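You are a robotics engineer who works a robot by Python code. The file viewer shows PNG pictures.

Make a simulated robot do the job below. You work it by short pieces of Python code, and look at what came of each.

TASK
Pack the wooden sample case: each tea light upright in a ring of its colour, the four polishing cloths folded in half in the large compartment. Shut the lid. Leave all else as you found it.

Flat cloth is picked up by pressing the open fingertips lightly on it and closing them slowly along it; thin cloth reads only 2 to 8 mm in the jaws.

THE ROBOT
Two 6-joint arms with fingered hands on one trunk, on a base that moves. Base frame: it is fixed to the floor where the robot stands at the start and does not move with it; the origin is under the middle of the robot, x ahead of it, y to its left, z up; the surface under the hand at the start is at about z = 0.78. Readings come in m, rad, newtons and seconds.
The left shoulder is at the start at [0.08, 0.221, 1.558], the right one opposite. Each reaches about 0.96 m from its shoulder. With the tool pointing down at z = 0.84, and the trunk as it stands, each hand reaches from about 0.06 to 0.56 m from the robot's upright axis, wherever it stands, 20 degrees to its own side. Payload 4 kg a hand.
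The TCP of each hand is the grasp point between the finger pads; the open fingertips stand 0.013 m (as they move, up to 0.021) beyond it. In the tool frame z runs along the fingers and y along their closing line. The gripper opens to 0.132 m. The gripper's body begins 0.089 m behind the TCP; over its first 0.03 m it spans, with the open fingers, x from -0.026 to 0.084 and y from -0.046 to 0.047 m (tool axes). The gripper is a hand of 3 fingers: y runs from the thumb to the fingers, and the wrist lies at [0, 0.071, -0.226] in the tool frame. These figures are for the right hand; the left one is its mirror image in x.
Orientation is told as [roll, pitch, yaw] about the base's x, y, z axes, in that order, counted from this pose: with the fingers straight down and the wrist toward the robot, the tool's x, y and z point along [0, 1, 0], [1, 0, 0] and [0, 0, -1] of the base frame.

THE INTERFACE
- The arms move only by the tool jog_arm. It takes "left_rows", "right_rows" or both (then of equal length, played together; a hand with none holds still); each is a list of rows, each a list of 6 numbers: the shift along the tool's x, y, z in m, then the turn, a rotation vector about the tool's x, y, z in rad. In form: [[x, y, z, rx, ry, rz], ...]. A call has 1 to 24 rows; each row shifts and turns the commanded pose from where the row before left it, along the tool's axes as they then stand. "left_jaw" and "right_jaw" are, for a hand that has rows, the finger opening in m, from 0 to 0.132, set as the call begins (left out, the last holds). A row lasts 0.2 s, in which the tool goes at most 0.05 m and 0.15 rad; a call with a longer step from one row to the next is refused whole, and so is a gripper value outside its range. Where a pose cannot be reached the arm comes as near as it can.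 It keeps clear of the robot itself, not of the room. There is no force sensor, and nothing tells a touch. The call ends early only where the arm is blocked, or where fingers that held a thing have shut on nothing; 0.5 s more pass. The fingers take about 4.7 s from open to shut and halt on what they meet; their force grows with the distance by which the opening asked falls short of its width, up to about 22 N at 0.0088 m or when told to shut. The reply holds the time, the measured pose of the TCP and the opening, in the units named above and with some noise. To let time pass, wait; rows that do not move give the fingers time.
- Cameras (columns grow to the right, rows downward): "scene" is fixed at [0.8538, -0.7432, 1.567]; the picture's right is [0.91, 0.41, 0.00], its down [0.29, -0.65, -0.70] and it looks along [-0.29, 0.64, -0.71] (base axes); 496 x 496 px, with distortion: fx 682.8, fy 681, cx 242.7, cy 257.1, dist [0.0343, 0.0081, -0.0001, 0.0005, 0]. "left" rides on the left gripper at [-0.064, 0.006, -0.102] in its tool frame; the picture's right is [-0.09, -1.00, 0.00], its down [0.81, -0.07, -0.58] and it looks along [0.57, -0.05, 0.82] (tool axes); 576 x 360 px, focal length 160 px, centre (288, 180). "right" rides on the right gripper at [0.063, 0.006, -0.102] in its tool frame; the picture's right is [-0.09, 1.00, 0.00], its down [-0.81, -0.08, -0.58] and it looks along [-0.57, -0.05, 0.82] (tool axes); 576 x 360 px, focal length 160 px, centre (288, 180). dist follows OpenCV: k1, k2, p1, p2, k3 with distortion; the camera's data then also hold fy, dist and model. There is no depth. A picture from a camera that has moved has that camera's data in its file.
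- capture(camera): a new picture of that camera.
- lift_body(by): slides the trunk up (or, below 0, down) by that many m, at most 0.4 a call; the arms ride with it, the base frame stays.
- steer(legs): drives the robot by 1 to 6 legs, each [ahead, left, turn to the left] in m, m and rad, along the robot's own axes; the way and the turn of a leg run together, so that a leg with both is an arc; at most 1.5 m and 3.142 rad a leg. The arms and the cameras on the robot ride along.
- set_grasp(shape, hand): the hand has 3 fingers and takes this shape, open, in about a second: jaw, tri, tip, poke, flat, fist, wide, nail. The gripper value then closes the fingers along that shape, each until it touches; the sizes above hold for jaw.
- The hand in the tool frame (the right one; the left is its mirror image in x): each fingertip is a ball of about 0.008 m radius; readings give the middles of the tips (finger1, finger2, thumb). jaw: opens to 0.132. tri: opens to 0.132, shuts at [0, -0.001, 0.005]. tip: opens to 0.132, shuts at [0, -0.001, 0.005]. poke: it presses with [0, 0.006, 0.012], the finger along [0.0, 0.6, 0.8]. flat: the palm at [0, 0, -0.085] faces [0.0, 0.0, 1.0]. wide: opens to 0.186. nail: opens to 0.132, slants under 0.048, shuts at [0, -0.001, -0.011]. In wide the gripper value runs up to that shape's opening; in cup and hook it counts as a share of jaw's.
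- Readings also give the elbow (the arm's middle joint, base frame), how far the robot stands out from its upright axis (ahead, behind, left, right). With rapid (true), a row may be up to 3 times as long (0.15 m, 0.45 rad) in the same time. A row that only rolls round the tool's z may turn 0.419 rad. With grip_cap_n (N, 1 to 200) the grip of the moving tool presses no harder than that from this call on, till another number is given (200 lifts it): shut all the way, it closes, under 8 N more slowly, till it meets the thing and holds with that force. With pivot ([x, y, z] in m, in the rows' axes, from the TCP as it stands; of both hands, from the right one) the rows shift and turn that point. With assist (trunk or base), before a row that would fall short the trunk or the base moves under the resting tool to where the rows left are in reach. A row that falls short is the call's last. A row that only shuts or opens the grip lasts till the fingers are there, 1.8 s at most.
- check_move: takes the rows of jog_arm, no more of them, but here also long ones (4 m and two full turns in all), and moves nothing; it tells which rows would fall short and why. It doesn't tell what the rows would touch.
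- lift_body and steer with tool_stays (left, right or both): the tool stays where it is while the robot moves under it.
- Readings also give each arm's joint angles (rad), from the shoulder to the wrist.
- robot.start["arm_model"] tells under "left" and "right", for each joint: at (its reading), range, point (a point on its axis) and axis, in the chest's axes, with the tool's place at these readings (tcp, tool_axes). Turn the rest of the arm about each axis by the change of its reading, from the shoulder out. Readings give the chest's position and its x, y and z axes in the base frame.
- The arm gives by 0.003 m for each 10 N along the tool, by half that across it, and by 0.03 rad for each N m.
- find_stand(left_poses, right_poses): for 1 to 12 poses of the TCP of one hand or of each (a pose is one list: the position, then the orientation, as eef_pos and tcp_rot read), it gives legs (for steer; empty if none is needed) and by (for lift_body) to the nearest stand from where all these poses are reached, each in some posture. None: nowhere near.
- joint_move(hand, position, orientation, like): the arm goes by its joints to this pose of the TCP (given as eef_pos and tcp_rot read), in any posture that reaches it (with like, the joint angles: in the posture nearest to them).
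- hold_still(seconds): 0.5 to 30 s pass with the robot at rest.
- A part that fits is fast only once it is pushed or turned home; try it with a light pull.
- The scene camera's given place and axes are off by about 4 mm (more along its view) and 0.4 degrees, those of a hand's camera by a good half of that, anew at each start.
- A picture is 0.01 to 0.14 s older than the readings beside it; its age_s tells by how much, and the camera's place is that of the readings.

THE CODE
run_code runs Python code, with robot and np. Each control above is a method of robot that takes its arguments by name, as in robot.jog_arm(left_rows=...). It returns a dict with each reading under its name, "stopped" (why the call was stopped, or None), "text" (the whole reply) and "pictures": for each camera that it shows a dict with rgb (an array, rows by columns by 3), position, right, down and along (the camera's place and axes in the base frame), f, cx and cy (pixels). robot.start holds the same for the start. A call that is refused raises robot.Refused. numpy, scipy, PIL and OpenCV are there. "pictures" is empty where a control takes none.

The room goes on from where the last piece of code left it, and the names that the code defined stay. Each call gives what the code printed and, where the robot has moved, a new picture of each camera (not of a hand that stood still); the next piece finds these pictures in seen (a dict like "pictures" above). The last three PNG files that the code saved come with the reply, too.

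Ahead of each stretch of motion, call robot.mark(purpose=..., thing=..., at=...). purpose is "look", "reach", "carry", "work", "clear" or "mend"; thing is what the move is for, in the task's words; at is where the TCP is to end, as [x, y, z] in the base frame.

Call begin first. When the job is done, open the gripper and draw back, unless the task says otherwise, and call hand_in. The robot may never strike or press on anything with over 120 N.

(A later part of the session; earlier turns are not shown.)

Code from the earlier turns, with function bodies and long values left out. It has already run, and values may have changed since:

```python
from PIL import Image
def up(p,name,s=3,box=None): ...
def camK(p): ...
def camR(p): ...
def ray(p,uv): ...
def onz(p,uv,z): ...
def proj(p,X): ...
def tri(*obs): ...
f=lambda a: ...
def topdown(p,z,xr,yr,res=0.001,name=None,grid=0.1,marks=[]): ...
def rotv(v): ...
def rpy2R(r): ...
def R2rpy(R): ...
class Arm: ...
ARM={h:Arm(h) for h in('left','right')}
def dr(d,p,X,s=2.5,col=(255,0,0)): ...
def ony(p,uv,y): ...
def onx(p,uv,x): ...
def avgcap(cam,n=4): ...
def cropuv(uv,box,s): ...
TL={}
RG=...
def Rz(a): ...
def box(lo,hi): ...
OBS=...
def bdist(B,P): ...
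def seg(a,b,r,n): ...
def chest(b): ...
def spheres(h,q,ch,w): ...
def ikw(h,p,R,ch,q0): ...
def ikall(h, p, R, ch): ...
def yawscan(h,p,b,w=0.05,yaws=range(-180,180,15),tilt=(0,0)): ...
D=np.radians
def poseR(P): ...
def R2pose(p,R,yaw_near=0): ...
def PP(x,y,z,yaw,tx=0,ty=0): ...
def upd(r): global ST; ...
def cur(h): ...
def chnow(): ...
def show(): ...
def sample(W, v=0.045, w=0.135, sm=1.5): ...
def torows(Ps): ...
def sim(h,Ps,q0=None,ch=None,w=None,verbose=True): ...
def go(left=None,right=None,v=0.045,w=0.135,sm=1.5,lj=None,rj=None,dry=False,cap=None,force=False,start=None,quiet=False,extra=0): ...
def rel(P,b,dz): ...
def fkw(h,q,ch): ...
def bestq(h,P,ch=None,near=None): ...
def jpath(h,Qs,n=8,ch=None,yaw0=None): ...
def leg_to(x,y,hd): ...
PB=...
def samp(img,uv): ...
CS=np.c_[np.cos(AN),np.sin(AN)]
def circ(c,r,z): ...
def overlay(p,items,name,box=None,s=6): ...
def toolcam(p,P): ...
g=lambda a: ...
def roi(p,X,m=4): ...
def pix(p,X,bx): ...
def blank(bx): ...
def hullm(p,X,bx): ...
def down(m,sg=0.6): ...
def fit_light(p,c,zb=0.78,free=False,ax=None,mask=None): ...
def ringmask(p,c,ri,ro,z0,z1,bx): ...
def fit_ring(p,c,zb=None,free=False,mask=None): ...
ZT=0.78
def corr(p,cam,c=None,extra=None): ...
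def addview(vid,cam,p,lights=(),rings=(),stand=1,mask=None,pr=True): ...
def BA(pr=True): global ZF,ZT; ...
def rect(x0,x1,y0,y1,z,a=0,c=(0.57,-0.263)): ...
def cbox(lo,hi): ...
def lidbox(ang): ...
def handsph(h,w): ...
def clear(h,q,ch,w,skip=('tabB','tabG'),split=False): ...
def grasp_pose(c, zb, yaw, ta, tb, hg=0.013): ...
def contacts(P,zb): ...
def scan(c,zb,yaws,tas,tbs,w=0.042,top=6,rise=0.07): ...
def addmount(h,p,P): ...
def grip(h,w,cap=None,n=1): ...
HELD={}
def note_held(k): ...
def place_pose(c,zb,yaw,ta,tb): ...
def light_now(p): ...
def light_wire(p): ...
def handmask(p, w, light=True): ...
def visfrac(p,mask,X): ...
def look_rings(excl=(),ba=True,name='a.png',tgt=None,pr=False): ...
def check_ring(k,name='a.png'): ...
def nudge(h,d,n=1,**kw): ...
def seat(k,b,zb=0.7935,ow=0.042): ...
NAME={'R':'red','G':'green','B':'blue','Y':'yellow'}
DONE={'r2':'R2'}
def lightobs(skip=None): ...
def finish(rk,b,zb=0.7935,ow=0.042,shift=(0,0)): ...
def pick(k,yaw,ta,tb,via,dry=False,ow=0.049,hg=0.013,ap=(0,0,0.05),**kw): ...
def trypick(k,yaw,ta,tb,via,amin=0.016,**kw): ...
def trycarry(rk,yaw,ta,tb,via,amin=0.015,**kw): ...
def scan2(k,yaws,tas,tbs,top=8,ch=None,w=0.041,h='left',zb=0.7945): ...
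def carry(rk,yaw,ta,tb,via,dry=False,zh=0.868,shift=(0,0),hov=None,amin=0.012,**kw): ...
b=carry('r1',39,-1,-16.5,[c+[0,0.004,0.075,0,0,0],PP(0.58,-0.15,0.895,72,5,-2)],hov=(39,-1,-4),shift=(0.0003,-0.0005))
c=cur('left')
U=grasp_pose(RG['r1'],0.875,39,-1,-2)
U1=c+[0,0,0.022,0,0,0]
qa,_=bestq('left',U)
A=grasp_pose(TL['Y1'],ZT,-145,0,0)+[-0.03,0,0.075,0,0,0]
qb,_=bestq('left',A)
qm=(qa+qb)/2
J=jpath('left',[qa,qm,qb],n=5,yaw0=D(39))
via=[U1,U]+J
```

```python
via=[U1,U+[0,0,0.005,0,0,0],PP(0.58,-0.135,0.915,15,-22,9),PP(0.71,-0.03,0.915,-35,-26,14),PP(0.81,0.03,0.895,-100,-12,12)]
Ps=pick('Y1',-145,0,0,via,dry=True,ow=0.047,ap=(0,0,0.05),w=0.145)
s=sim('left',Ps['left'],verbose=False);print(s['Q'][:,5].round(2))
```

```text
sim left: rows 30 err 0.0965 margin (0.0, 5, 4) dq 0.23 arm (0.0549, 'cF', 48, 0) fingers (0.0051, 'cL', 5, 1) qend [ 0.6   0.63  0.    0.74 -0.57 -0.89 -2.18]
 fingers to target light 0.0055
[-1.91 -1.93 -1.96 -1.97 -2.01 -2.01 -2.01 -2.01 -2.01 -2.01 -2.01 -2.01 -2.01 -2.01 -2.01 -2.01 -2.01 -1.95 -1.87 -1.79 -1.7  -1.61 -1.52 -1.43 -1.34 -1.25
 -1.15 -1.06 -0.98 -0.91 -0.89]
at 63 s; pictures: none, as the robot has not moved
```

```python
def lean_ok(h,x,y,z,yaw,lim=-1.88,ch=None):
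    ch=ch or chnow();sh=ch[1]@ARM[h].pt[1]+ch[0];d=sh[:2]-[x,y];d/=np.linalg.norm(d)
    for t in range(0,80,1):
        P=PP(x,y,z,yaw,*(d*t));q,mg=bestq(h,P,ch)
        if q is not None and q[5]>lim: return P
via=[U1,U+[0,0,0.002,0,0,0]]+[lean_ok('left',*a) for a in[(0.53,-0.175,0.905,25),(0.60,-0.115,0.905,5),(0.67,-0.06,0.90,-22),(0.74,-0.015,0.895,-55),(0.81,0.025,0.885,-100)]]
for a in via:print(a[:3],np.degrees(a[3:]).round())
Ps=pick('Y1',-145,0,0,via,dry=True,ow=0.047,ap=(0,0,0.05),w=0.145)
s=sim('left',Ps['left'],verbose=False);print(s['Q'][:,5].round(2))
```

```text
[ 0.4666 -0.2351  0.8349] [ 39.  10. -14.]
[ 0.4646 -0.2309  0.8947] [39.  0. -2.]
[ 0.53  -0.175  0.905] [ 25. -20.  18.]
[ 0.6   -0.115  0.905] [  5. -35.  19.]
[ 0.67 -0.06  0.9 ] [-22. -41.  13.]
[ 0.74  -0.015  0.895] [-55. -33.   6.]
[0.81  0.025 0.885] [-100.   -0.    0.]
 sim left: rows 34 err 0.0000 margin (0.048, 5, 2) dq 0.20 arm (0.0549, 'cF', 48, 0) fingers (0.0051, 'cL', 5, 1) qend [ 0.6   0.63  0.    0.74 -0.57 -0.89 -2.18]
 fingers to target light 0.0055
[-1.91 -1.93 -1.96 -1.95 -1.94 -1.93 -1.9  -1.88 -1.89 -1.9  -1.88 -1.88 -1.9  -1.89 -1.88 -1.9  -1.91 -1.91 -1.89 -1.88 -1.88 -1.87 -1.85 -1.82 -1.78 -1.74
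 -1.66 -1.54 -1.42 -1.3  -1.18 -1.07 -0.98 -0.91 -0.89]
at 63 s; pictures: none, as the robot has not moved
```

```python
via[-1]=PP(0.81,0.025,0.885,-95,-15,3)
trypick('Y1',-145,0,0,via,ow=0.046,ap=(0,0,0.05),w=0.145)
```

```text
sim left: rows 33 err 0.0000 margin (0.048, 5, 2) dq 0.20 arm (0.0549, 'cF', 48, 0) fingers (0.0053, 'cL', 5, 1) qend [ 0.6   0.63  0.    0.74 -0.57 -0.89 -2.18]
 fingers to target light 0.005
 sim left: rows 33 err 0.0000 margin (0.048, 5, 2) dq 0.20 arm (0.0549, 'cF', 48, 0) fingers (0.0053, 'cL', 5, 1) qend [ 0.6   0.63  0.    0.74 -0.57 -0.89 -2.18]
  off left [-0.  -0.3 -0.5  1.7 -0.5 -2.8]
light seen off [ 1.  -2.8] hand off [ 1.1 -2.4  0.5]
grip [0.0325] None 72.6
held Y1 bottom in tool [ 2.444   2.9366 17.1333] moved [-0.6255 -3.8794]
t 72.6 stopped None base [0.056, -0.0533, -0.69] chest [0.0583, -0.053, 1.4103]
  left [0.8929 0.0528 0.7978] [-144.9   -0.    -0.2] w 0.0325 q [ 0.6   0.62  0.    0.76 -0.57 -0.89 -2.18]
  right [ 0.2412 -0.5167  1.0092] [110.3   0.2   0.2] w 0.1318 q [-0.06 -0.05  0.    2.36 -0.37 -1.69 -2.72]
at 73 s; pictures: scene, left, a.png
```

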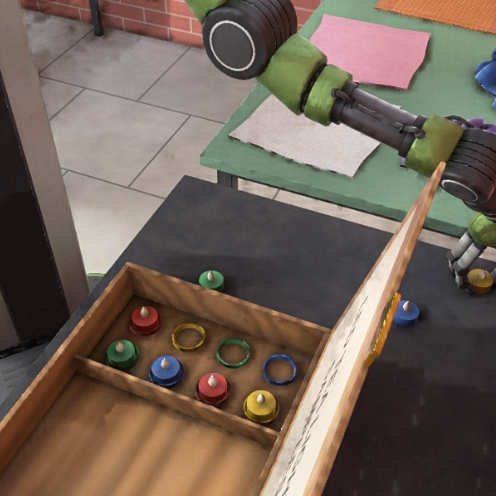

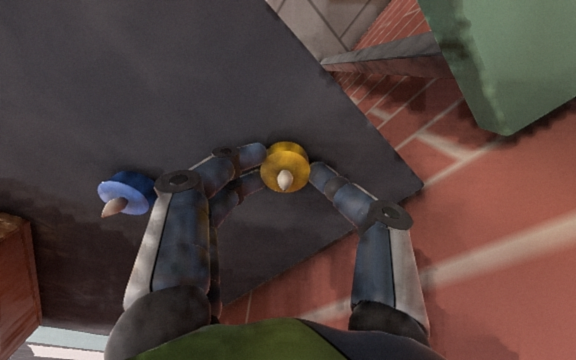

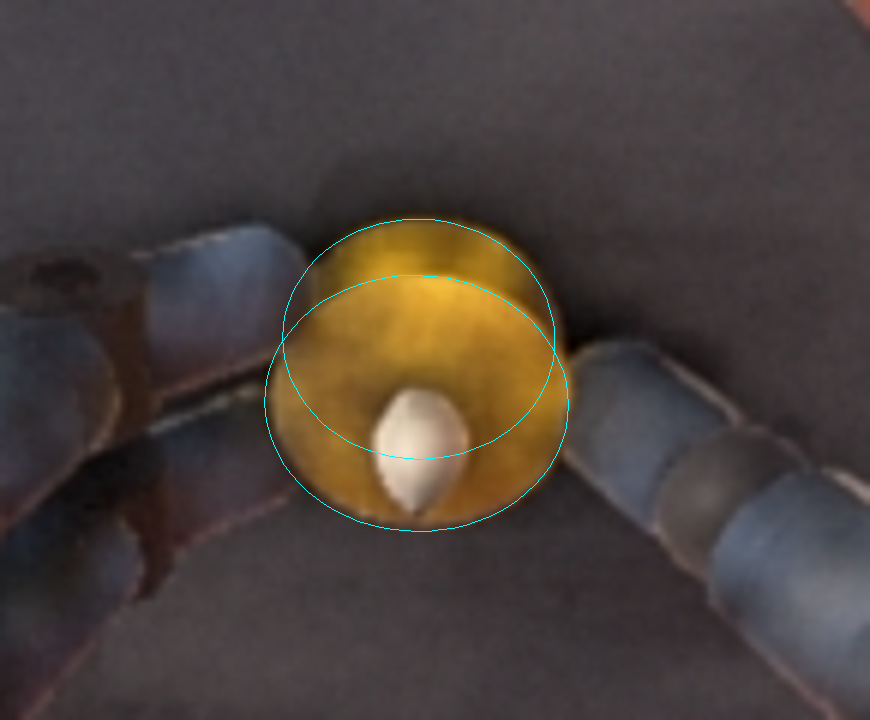

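```python
c=cur('left');lightobs('Y1')
H=place_pose(RG['y1'],0.868,-175,0,0)
W=[c+[-0.01,-0.005,0.055,0,0,0],PP(0.68,-0.07,0.895,-158,0,0),H]
robot.mark(purpose="carry",thing="yellow tea light",at=[float(x) for x in place_pose(RG['y1'],0.794,-175,0,0)[:3]])
Ps=go(W,dry=True);s=sim('left',Ps['left'],verbose=False)
if s['arm']>0.02 and s['fing']>0.015:
    go(W,quiet=True);show();q,m=look_rings(excl=list(DONE),pr=True)
    print(fit_ring(q,RG['y1'],mask=m),RG['y1'])
```

```text
sim left: rows 13 err 0.0001 margin (0.484, 5, 13) dq 0.21 arm (0.0712, 'wall', 48, 0) fingers (0.0237, 'cL', 32, 11) qend [-0.27 -0.02  0.    1.93 -0.59 -1.52 -2.18]
t 75.8 stopped None base [0.056, -0.0533, -0.69] chest [0.0573, -0.0532, 1.4103]
  left [ 0.5371 -0.2247  0.8865] [-175.2    0.1    0.1] w 0.0312 q [-0.27 -0.03  0.    1.94 -0.59 -1.52 -2.19]
  right [ 0.2407 -0.517   1.0091] [110.3   0.2   0.2] w 0.1318 q [-0.06 -0.05  0.    2.36 -0.37 -1.69 -2.72]
H2 {'y1': array([-1. , -2.8]), 'g1': array([ 0.2, -2.7]), 'b1': array([ 0.8, -2.2])}
scene [-4.  -2.7 -6.1 -3.8  1.6  3.1]
left [ 0.8 -1.7  0.7 -3.8  0.4 -1. ]
right [ 3.2  1.   0.7 -4.3  1.5  2.5]
sig left [0.7 1.  1.2 1.8 1.9 2.1] zt 0.7802 zf 0.7901 [1.5 1.5 0.8 0.7] stand0 [-0.0001 -0.0003  0.0012]
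{'S': 0.17, 'R1': 0.21, 'RA': 0.6, 'LA': 0.08, 'LC': 0.13, 'LB': 0.12, 'L2': 0.08, 'H1': 0.09, 'H2': 0.19}
{'G2': array([0.7036, 0.0339]), 'Y1': array([0.8937, 0.0524]), 'B1': array([ 0.8053, -0.0586]), 'B2': array([ 0.8232, -0.1636]), 'Y2': array([ 0.8704, -0.2251]), 'R2': array([0.5617, 0.0618]), 'G1': array([ 0.516 , -0.1192]), 'R1': array([ 0.645 , -0.1125])}
{'r1': array([ 0.4651, -0.2312]), 'y1': array([ 0.5356, -0.2299]), 'g1': array([ 0.6044, -0.2308]), 'b1': array([ 0.6748, -0.2302]), 'g2': array([ 0.4646, -0.298 ]), 'b2': array([ 0.5345, -0.2975]), 'r2': array([ 0.6058, -0.2966]), 'y2': array([ 0.6764, -0.2962])}
[ 0.5352 -0.2306  2.0026] [ 0.5356 -0.2299]
at 76 s; pictures: scene, left, a.png
```

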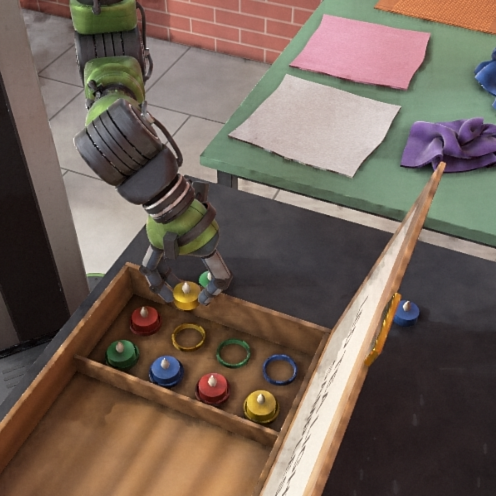

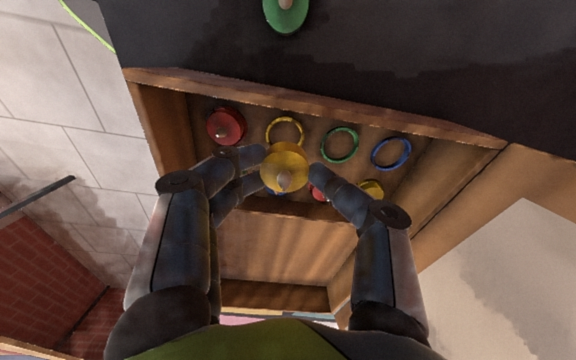

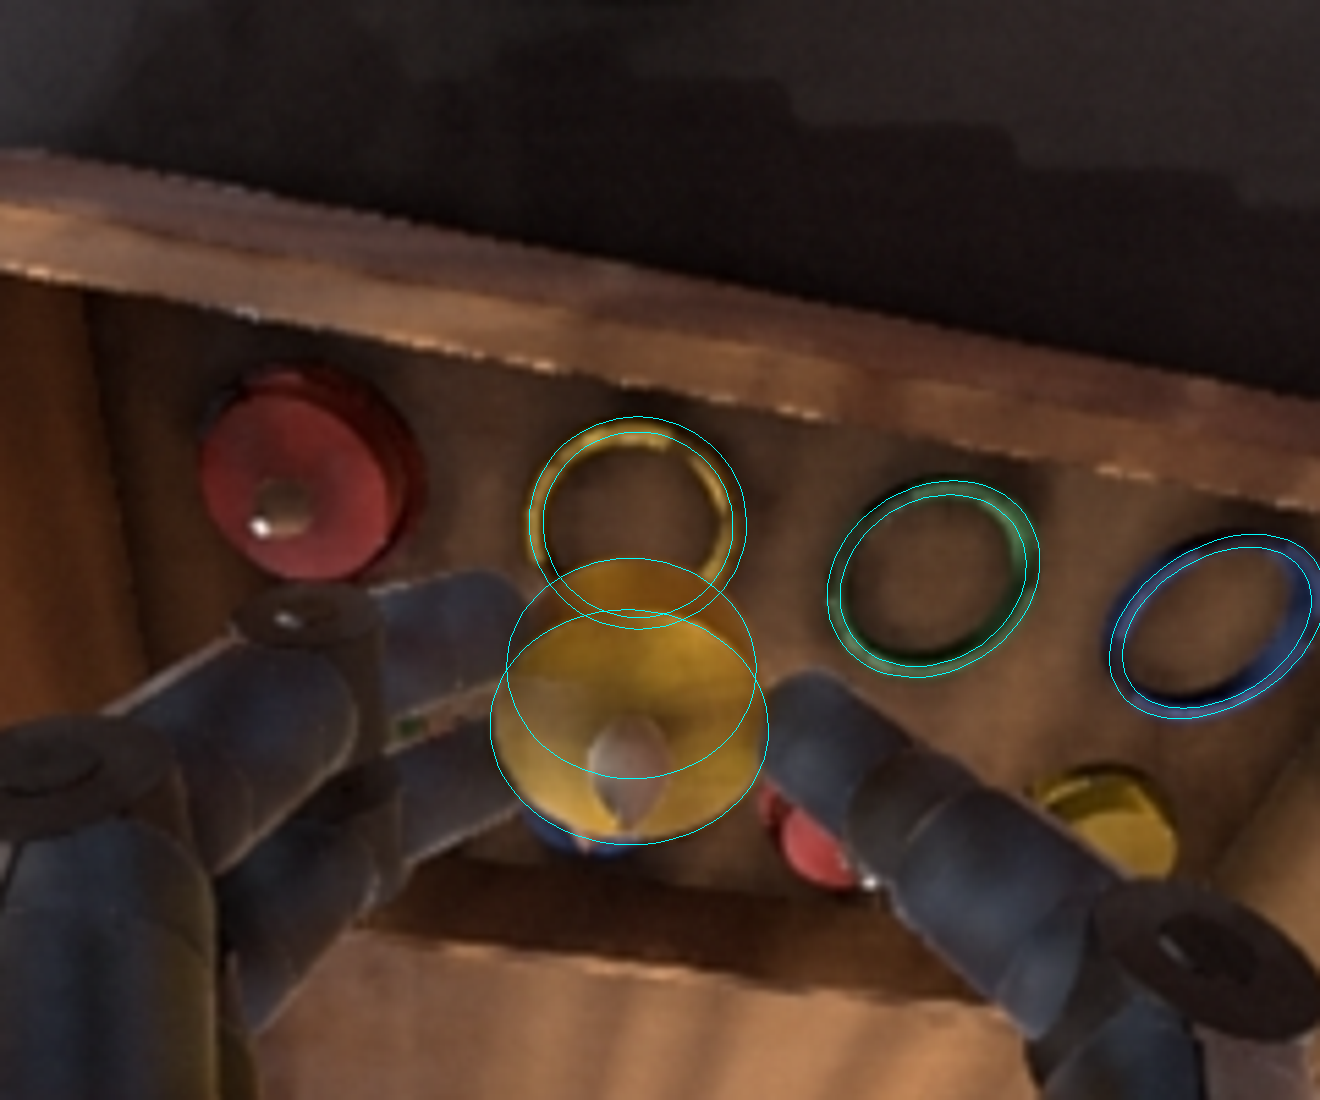

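```python
RG['y1']=np.array([0.5353,-0.2305]);RG['g1']=RG['g1']+[0,-0.0005];RG['b1']=RG['b1']+[0,-0.0003]
P=cur('left');b,u=light_now(q);HELD['tool']=poseR(P).T@(b-P[:3]);print(HELD['tool']*1000)
go([place_pose(RG['y1'],0.802,-175,0,0)],v=0.032);b,q=check_ring('y1')
```

```text
[ 1.8751  2.1248 17.5279]
 sim left: rows 4 err 0.0001 margin (0.505, 5, 1) dq 0.07 arm (0.0574, 'cL', 48, 4) fingers (0.018, 'cL', 16, 2) qend [-0.27 -0.04  0.    1.76 -0.61 -1.37 -2.07]
  off left [ 1.  -0.2  0.2 -3.7  2.8  2.2]
light bottom [ 0.5362 -0.2305  0.8021] off ring mm [ 0.9 -0. ] tilt [0.2 0.3]
at 77 s; pictures: scene, left, a.png
```

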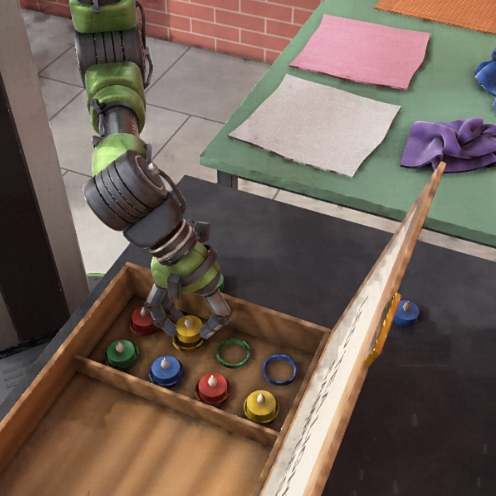

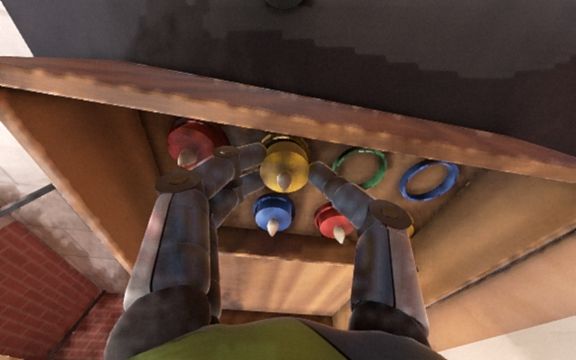

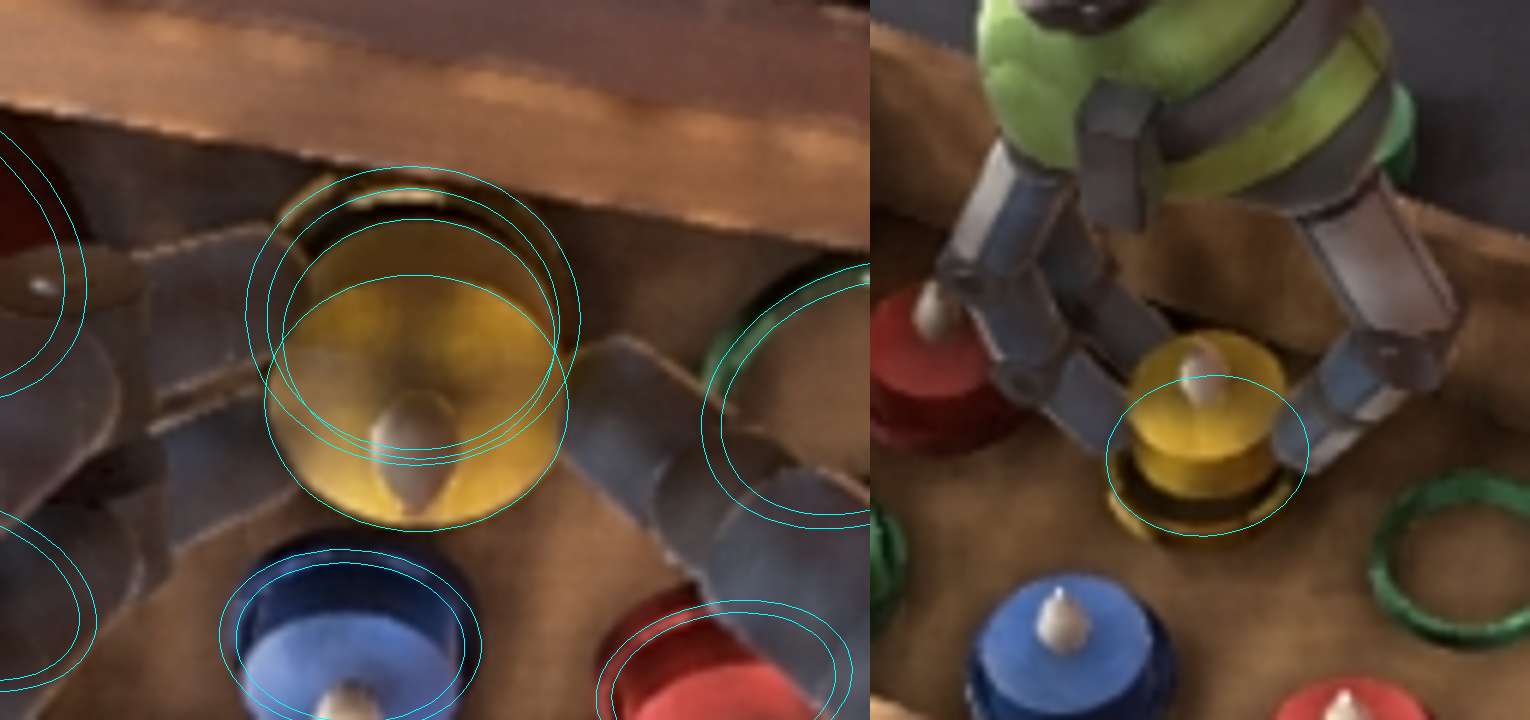

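```python
finish('y1',b,zb=0.7935)
if 'y1' in DONE:
    c=cur('left');Image.open('b.png').save('c.png')
    trypick('G1',-170,0,0,[c+[0,0,0.075,0,0,0]],ow=0.049,ap=(0,0,0.085))
```

```text
light bottom [ 0.5351 -0.2308  0.7939] off ring mm [-0.2 -0.3] tilt [0.2 0.3]
grip [0.0416] None 79.1
light bottom [ 0.5353 -0.2307  0.7934] off ring mm [ 0.  -0.2] tilt [0.2 0.3]
 sim left: rows 9 err 0.0001 margin (0.437, 3, 5) dq 0.11 arm (0.0498, 'cL', 48, 0) fingers (0.0129, 'tl_R1', 18, 0) qend [-0.12 -0.29  0.    1.93 -0.6  -1.26 -2.08]
 fingers to target light 0.0065
 sim left: rows 9 err 0.0001 margin (0.437, 3, 5) dq 0.11 arm (0.0498, 'cL', 48, 0) fingers (0.0129, 'tl_R1', 18, 0) qend [-0.12 -0.29  0.    1.93 -0.6  -1.26 -2.08]
  off left [-1.  -0.2  0.3  3.1 -6.5 -3.2]
light seen off [ 0.4 -0.8] hand off [ 1.4 -0.6 -0.3]
grip [0.0317] None 82.8
held G1 bottom in tool [ 1.2109  2.6593 17.6369] moved [-2.6653 -1.1089]
t 82.8 stopped None base [0.056, -0.0533, -0.69] chest [0.0571, -0.053, 1.4103]
  left [ 0.5156 -0.1187  0.7979] [-169.8   -0.5   -0.2] w 0.0317 q [-0.13 -0.3   0.    1.93 -0.61 -1.26 -2.06]
  right [ 0.2405 -0.5169  1.0092] [110.3   0.2   0.2] w 0.1318 q [-0.06 -0.05  0.    2.36 -0.37 -1.69 -2.72]
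at 83 s; pictures: scene, left, b.png, c.png, a.png
```

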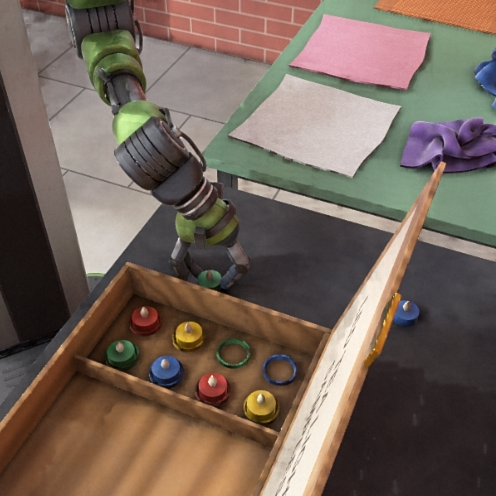

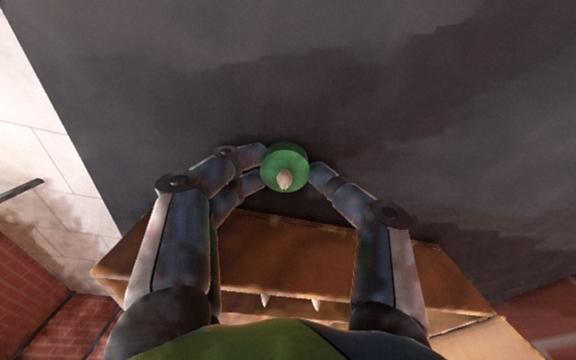

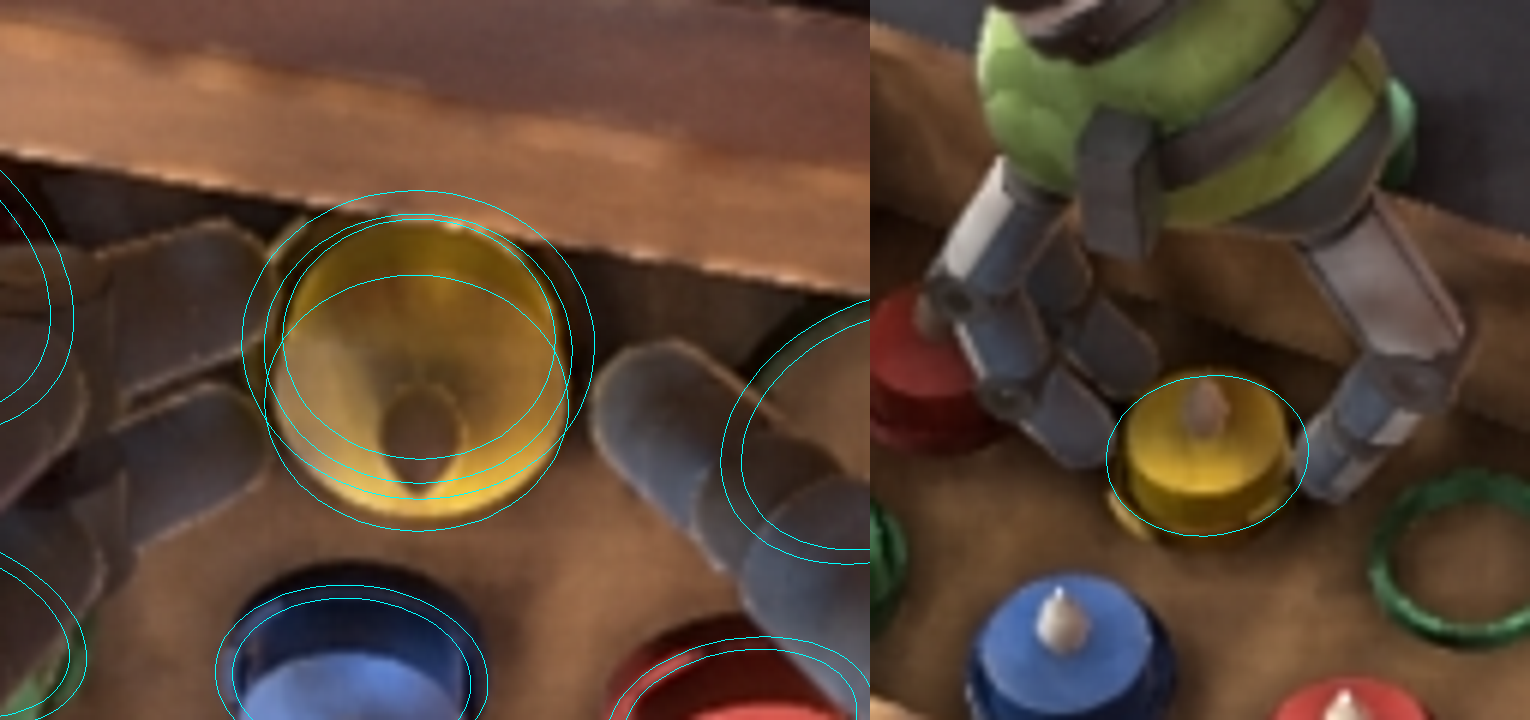

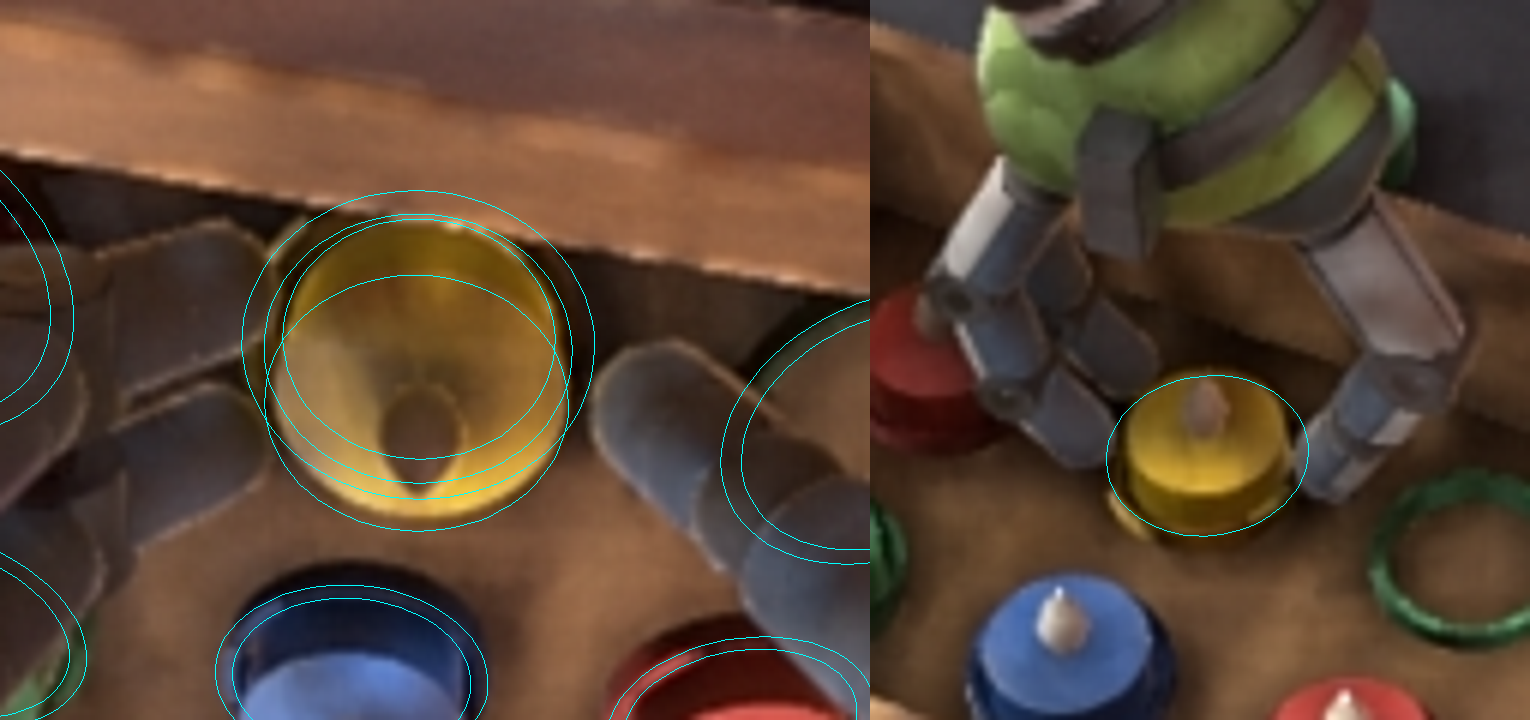

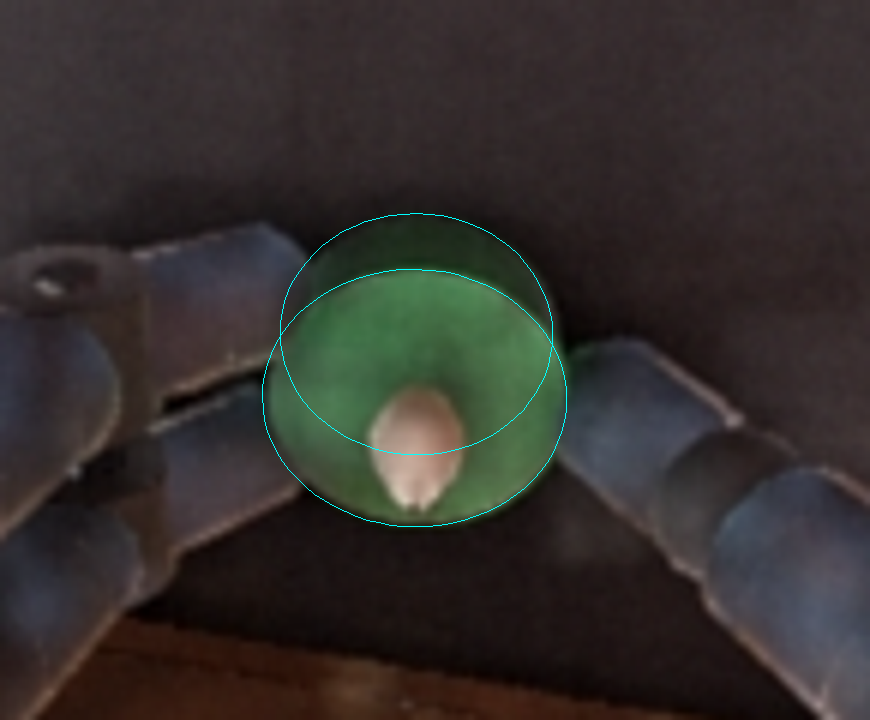

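```python
c=cur('left')
b=carry('g1',-172,0,0,[c+[0.005,0,0.088,0,0,0]],zh=0.872)
```

```text
final 0.72 ((0.0512, 'cL', 48), (0.0151, 'tl_Y1', 18))
 sim left: rows 10 err 0.0001 margin (0.449, 3, 3) dq 0.11 arm (0.053, 'cL', 50, 0) fingers (0.0228, 'cL', 16, 8) qend [-0.14  0.09  0.    1.61 -0.58 -1.31 -2.13]
 light clearance (np.float64(0.018410829689366994), 'cL')
light bottom [ 0.6052 -0.2311  0.8022] off ring mm [0.8 0.2] tilt [0.6 0.3]
at 85 s; pictures: scene, left, a.png
```

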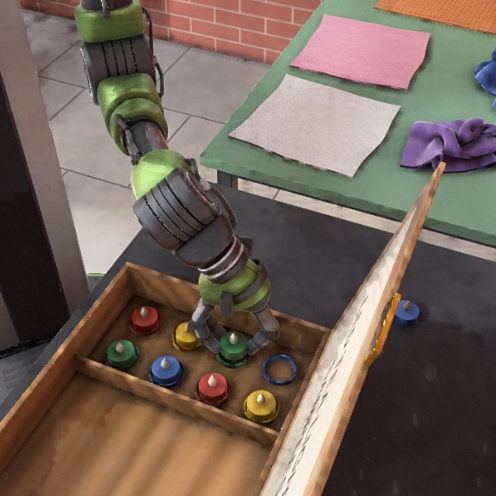

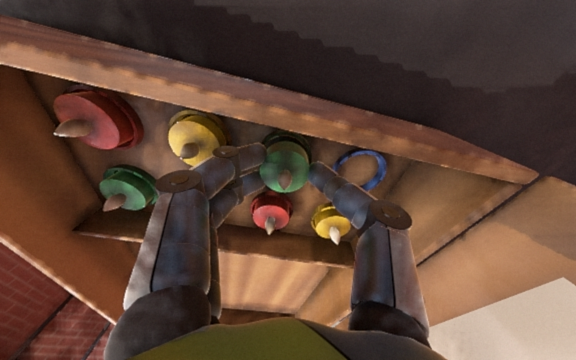

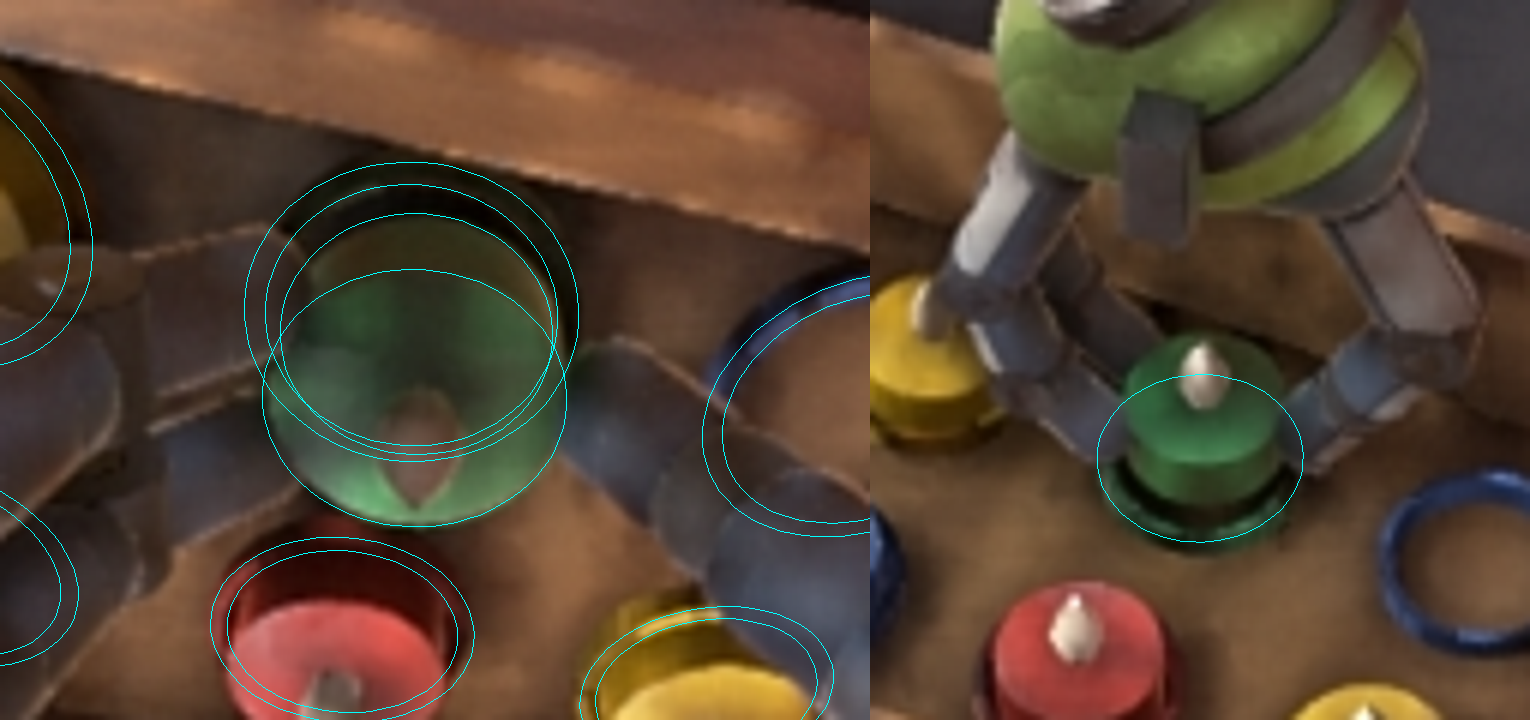

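```python
finish('g1',b,zb=0.7935)
if 'g1' in DONE:
    c=cur('left')
    trypick('B1',-160,4.5,1,[c+[0,0,0.078,0,0,0],PP(0.68,-0.12,0.885,-165,-2,0)],ow=0.049,ap=(-0.01,0,0.055))
```

```text
light bottom [ 0.6044 -0.231   0.7939] off ring mm [0.  0.3] tilt [0.6 0.3]
grip [0.0416] None 87.0
light bottom [ 0.6047 -0.2315  0.7933] off ring mm [ 0.3 -0.2] tilt [0.6 0.3]
 sim left: rows 12 err 0.0001 margin (0.554, 5, 3) dq 0.12 arm (0.0451, 'lid', 60, 12) fingers (0.0121, 'tl_Y1', 18, 0) qend [ 0.36  0.31  0.    1.23 -0.57 -0.98 -2.29]
 fingers to target light 0.0064
 sim left: rows 12 err 0.0001 margin (0.554, 5, 3) dq 0.12 arm (0.0451, 'lid', 60, 12) fingers (0.0121, 'tl_Y1', 18, 0) qend [ 0.36  0.31  0.    1.23 -0.57 -0.98 -2.29]
  off left [-0.   0.5 -0.5  4.3  0.3 -1.9]
light seen off [-0.1  0.8] hand off [-0.1  0.4  0.5]
grip [0.0317] None 90.9
held B1 bottom in tool [ 0.6784  2.5439 17.2057] moved [-1.3365 -0.5045]
t 90.9 stopped None base [0.056, -0.0533, -0.69] chest [0.0577, -0.0532, 1.4103]
  left [ 0.8049 -0.0584  0.7976] [-159.8   -3.9   -2.6] w 0.0317 q [ 0.36  0.3   0.    1.24 -0.58 -0.98 -2.28]
  right [ 0.2409 -0.517   1.0091] [110.3   0.2   0.2] w 0.1318 q [-0.06 -0.05  0.    2.36 -0.37 -1.69 -2.72]
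at 91 s; pictures: scene, left, b.png, a.png
```

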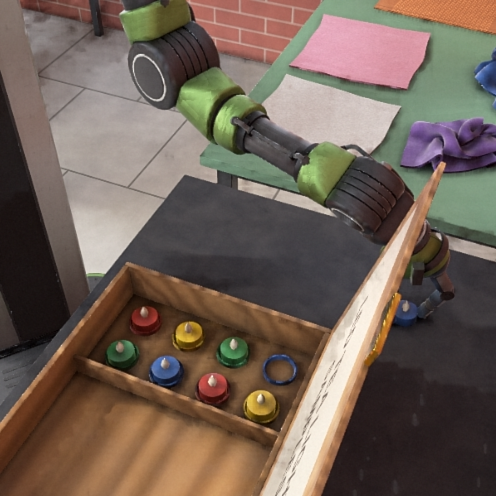

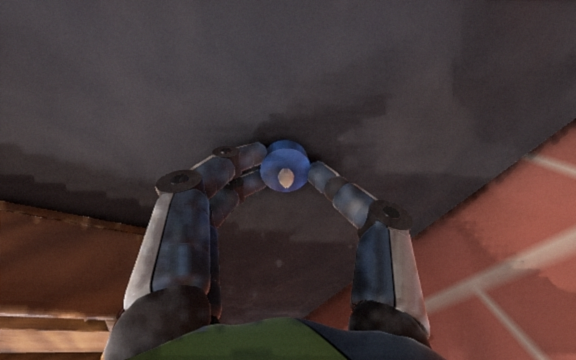

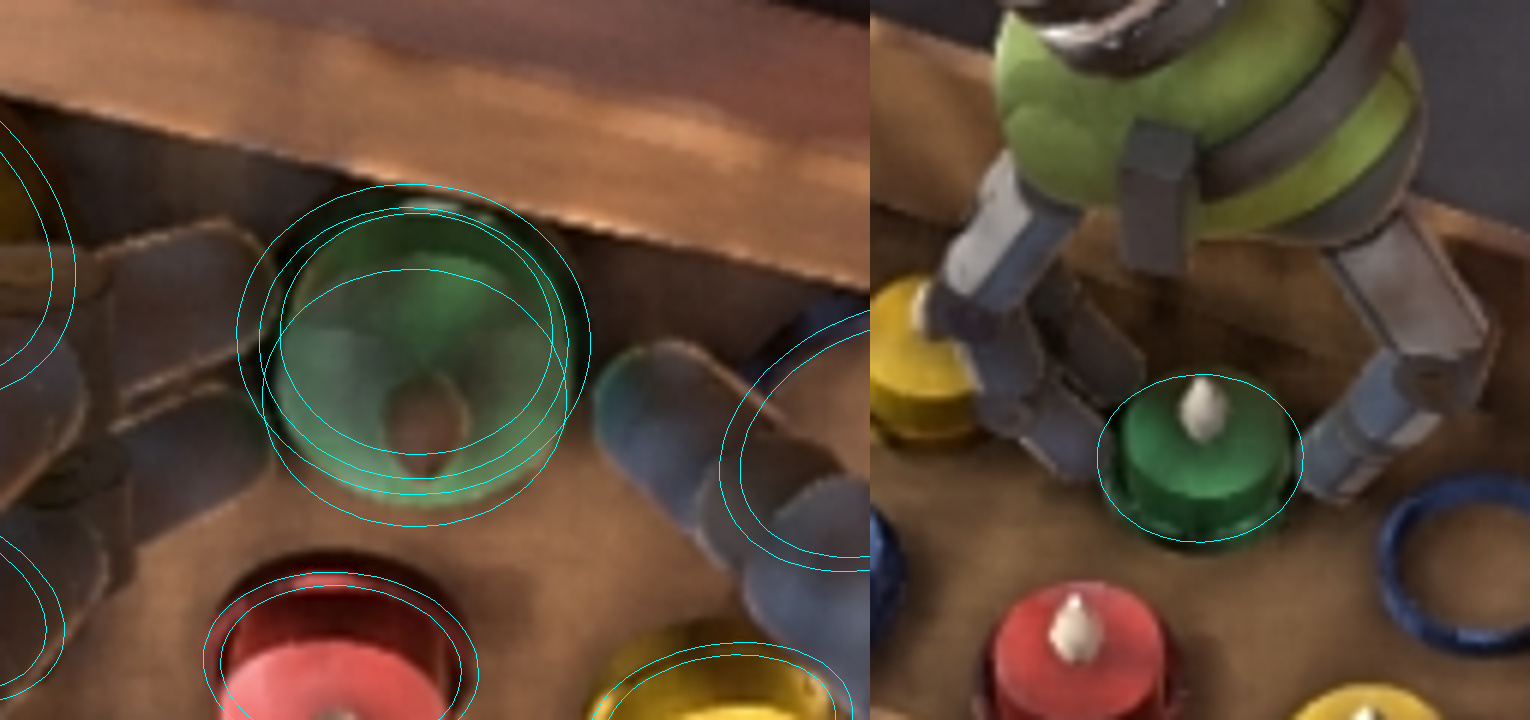

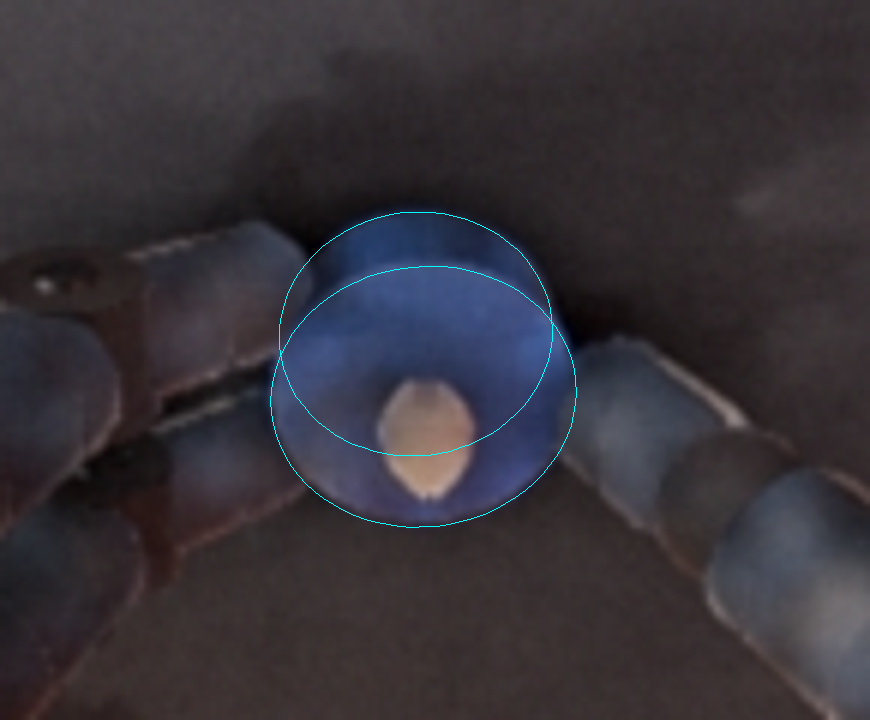

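```python
c=cur('left')
b=carry('b1',-139,6.5,1,[c+[-0.015,0,0.05,0,0,0],PP(0.685,-0.125,0.892,-148,-5,-3)],zh=0.872)
```

```text
final 0.46 ((0.0342, 'lid', 48), (0.0031, 'cB', 41))
 sim left: rows 11 err 0.0001 margin (0.336, 5, 7) dq 0.15 arm (0.0362, 'lid', 48, 11) fingers (0.0087, 'cB', 40, 11) qend [-0.11  0.34  0.    1.25 -0.81 -1.56 -1.63]
 light clearance (np.float64(0.017697632006613024), 'cL')
light bottom [ 0.6736 -0.2299  0.8018] off ring mm [-1.1  0.7] tilt [-1.4 -1.3]
at 94 s; pictures: scene, left, a.png
```

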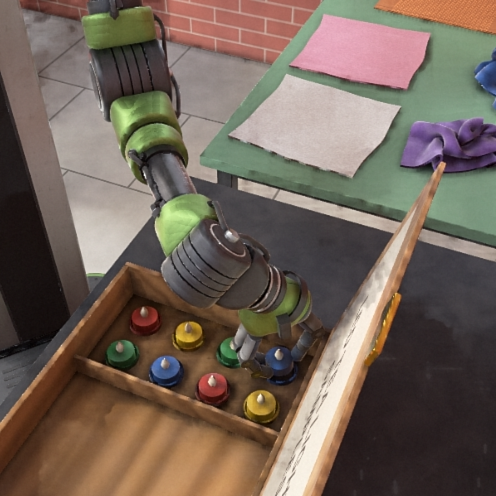

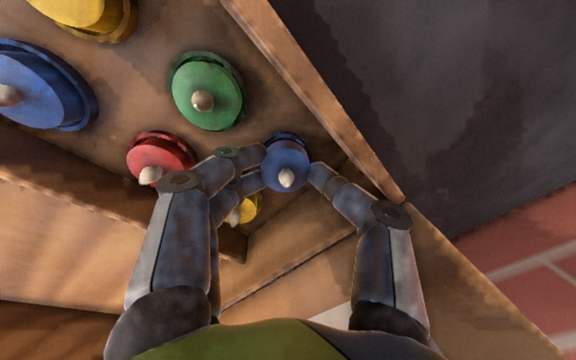

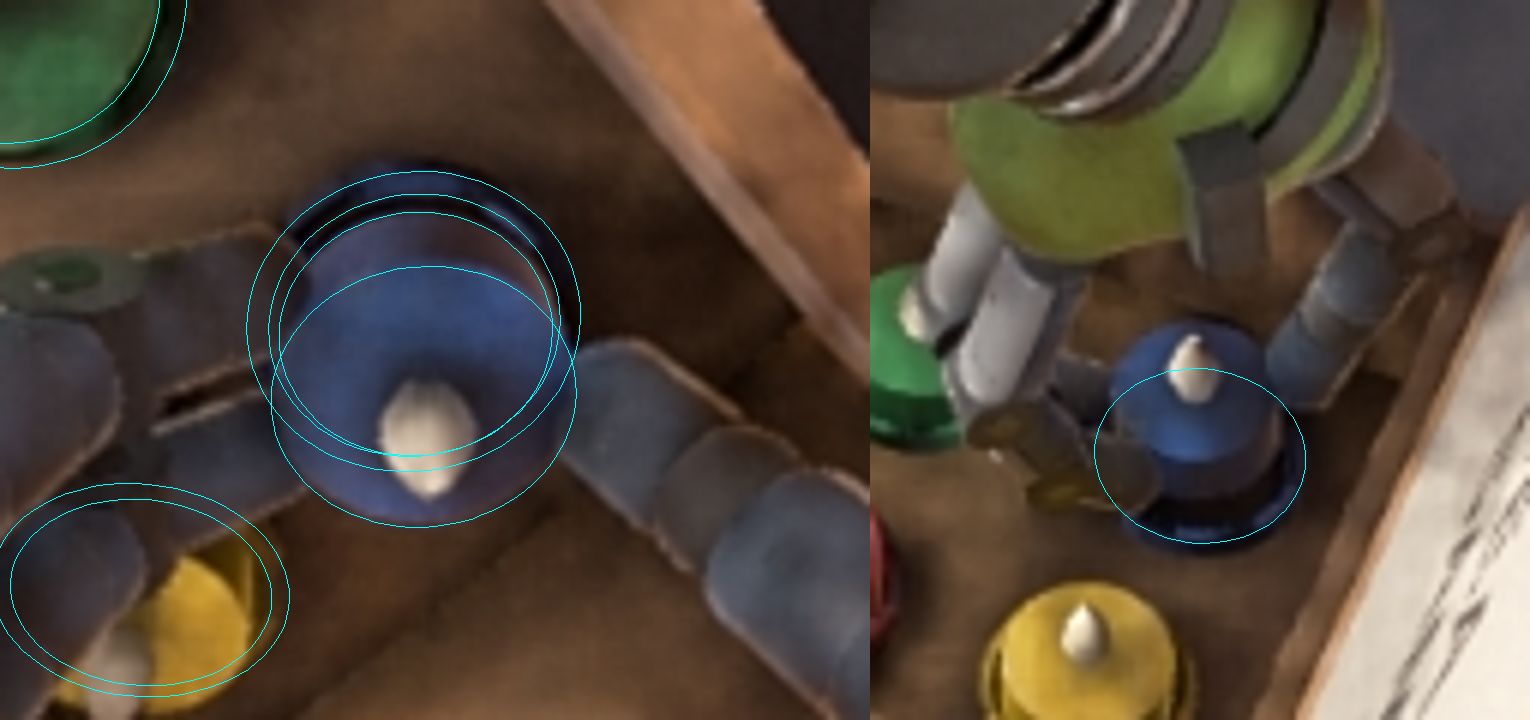

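```python
finish('b1',b,zb=0.7945,ow=0.041)
RD=corr(avgcap('right',4),'right')
up(RD,'a.png',2.7)
topdown(corr(PB['right'],'right'),0.782,(0.2,1.1),(-1.7,-0.5),0.001,'c.png');
```

```text
light bottom [ 0.6743 -0.2308  0.7962] off ring mm [-0.5 -0.3] tilt [-1.3 -1.3]
grip [0.0408] None 95.9
light bottom [ 0.6746 -0.2308  0.795 ] off ring mm [-0.1 -0.2] tilt [-1.4 -1.3]
at 96 s; pictures: scene, left, b.png, a.png, c.png
```

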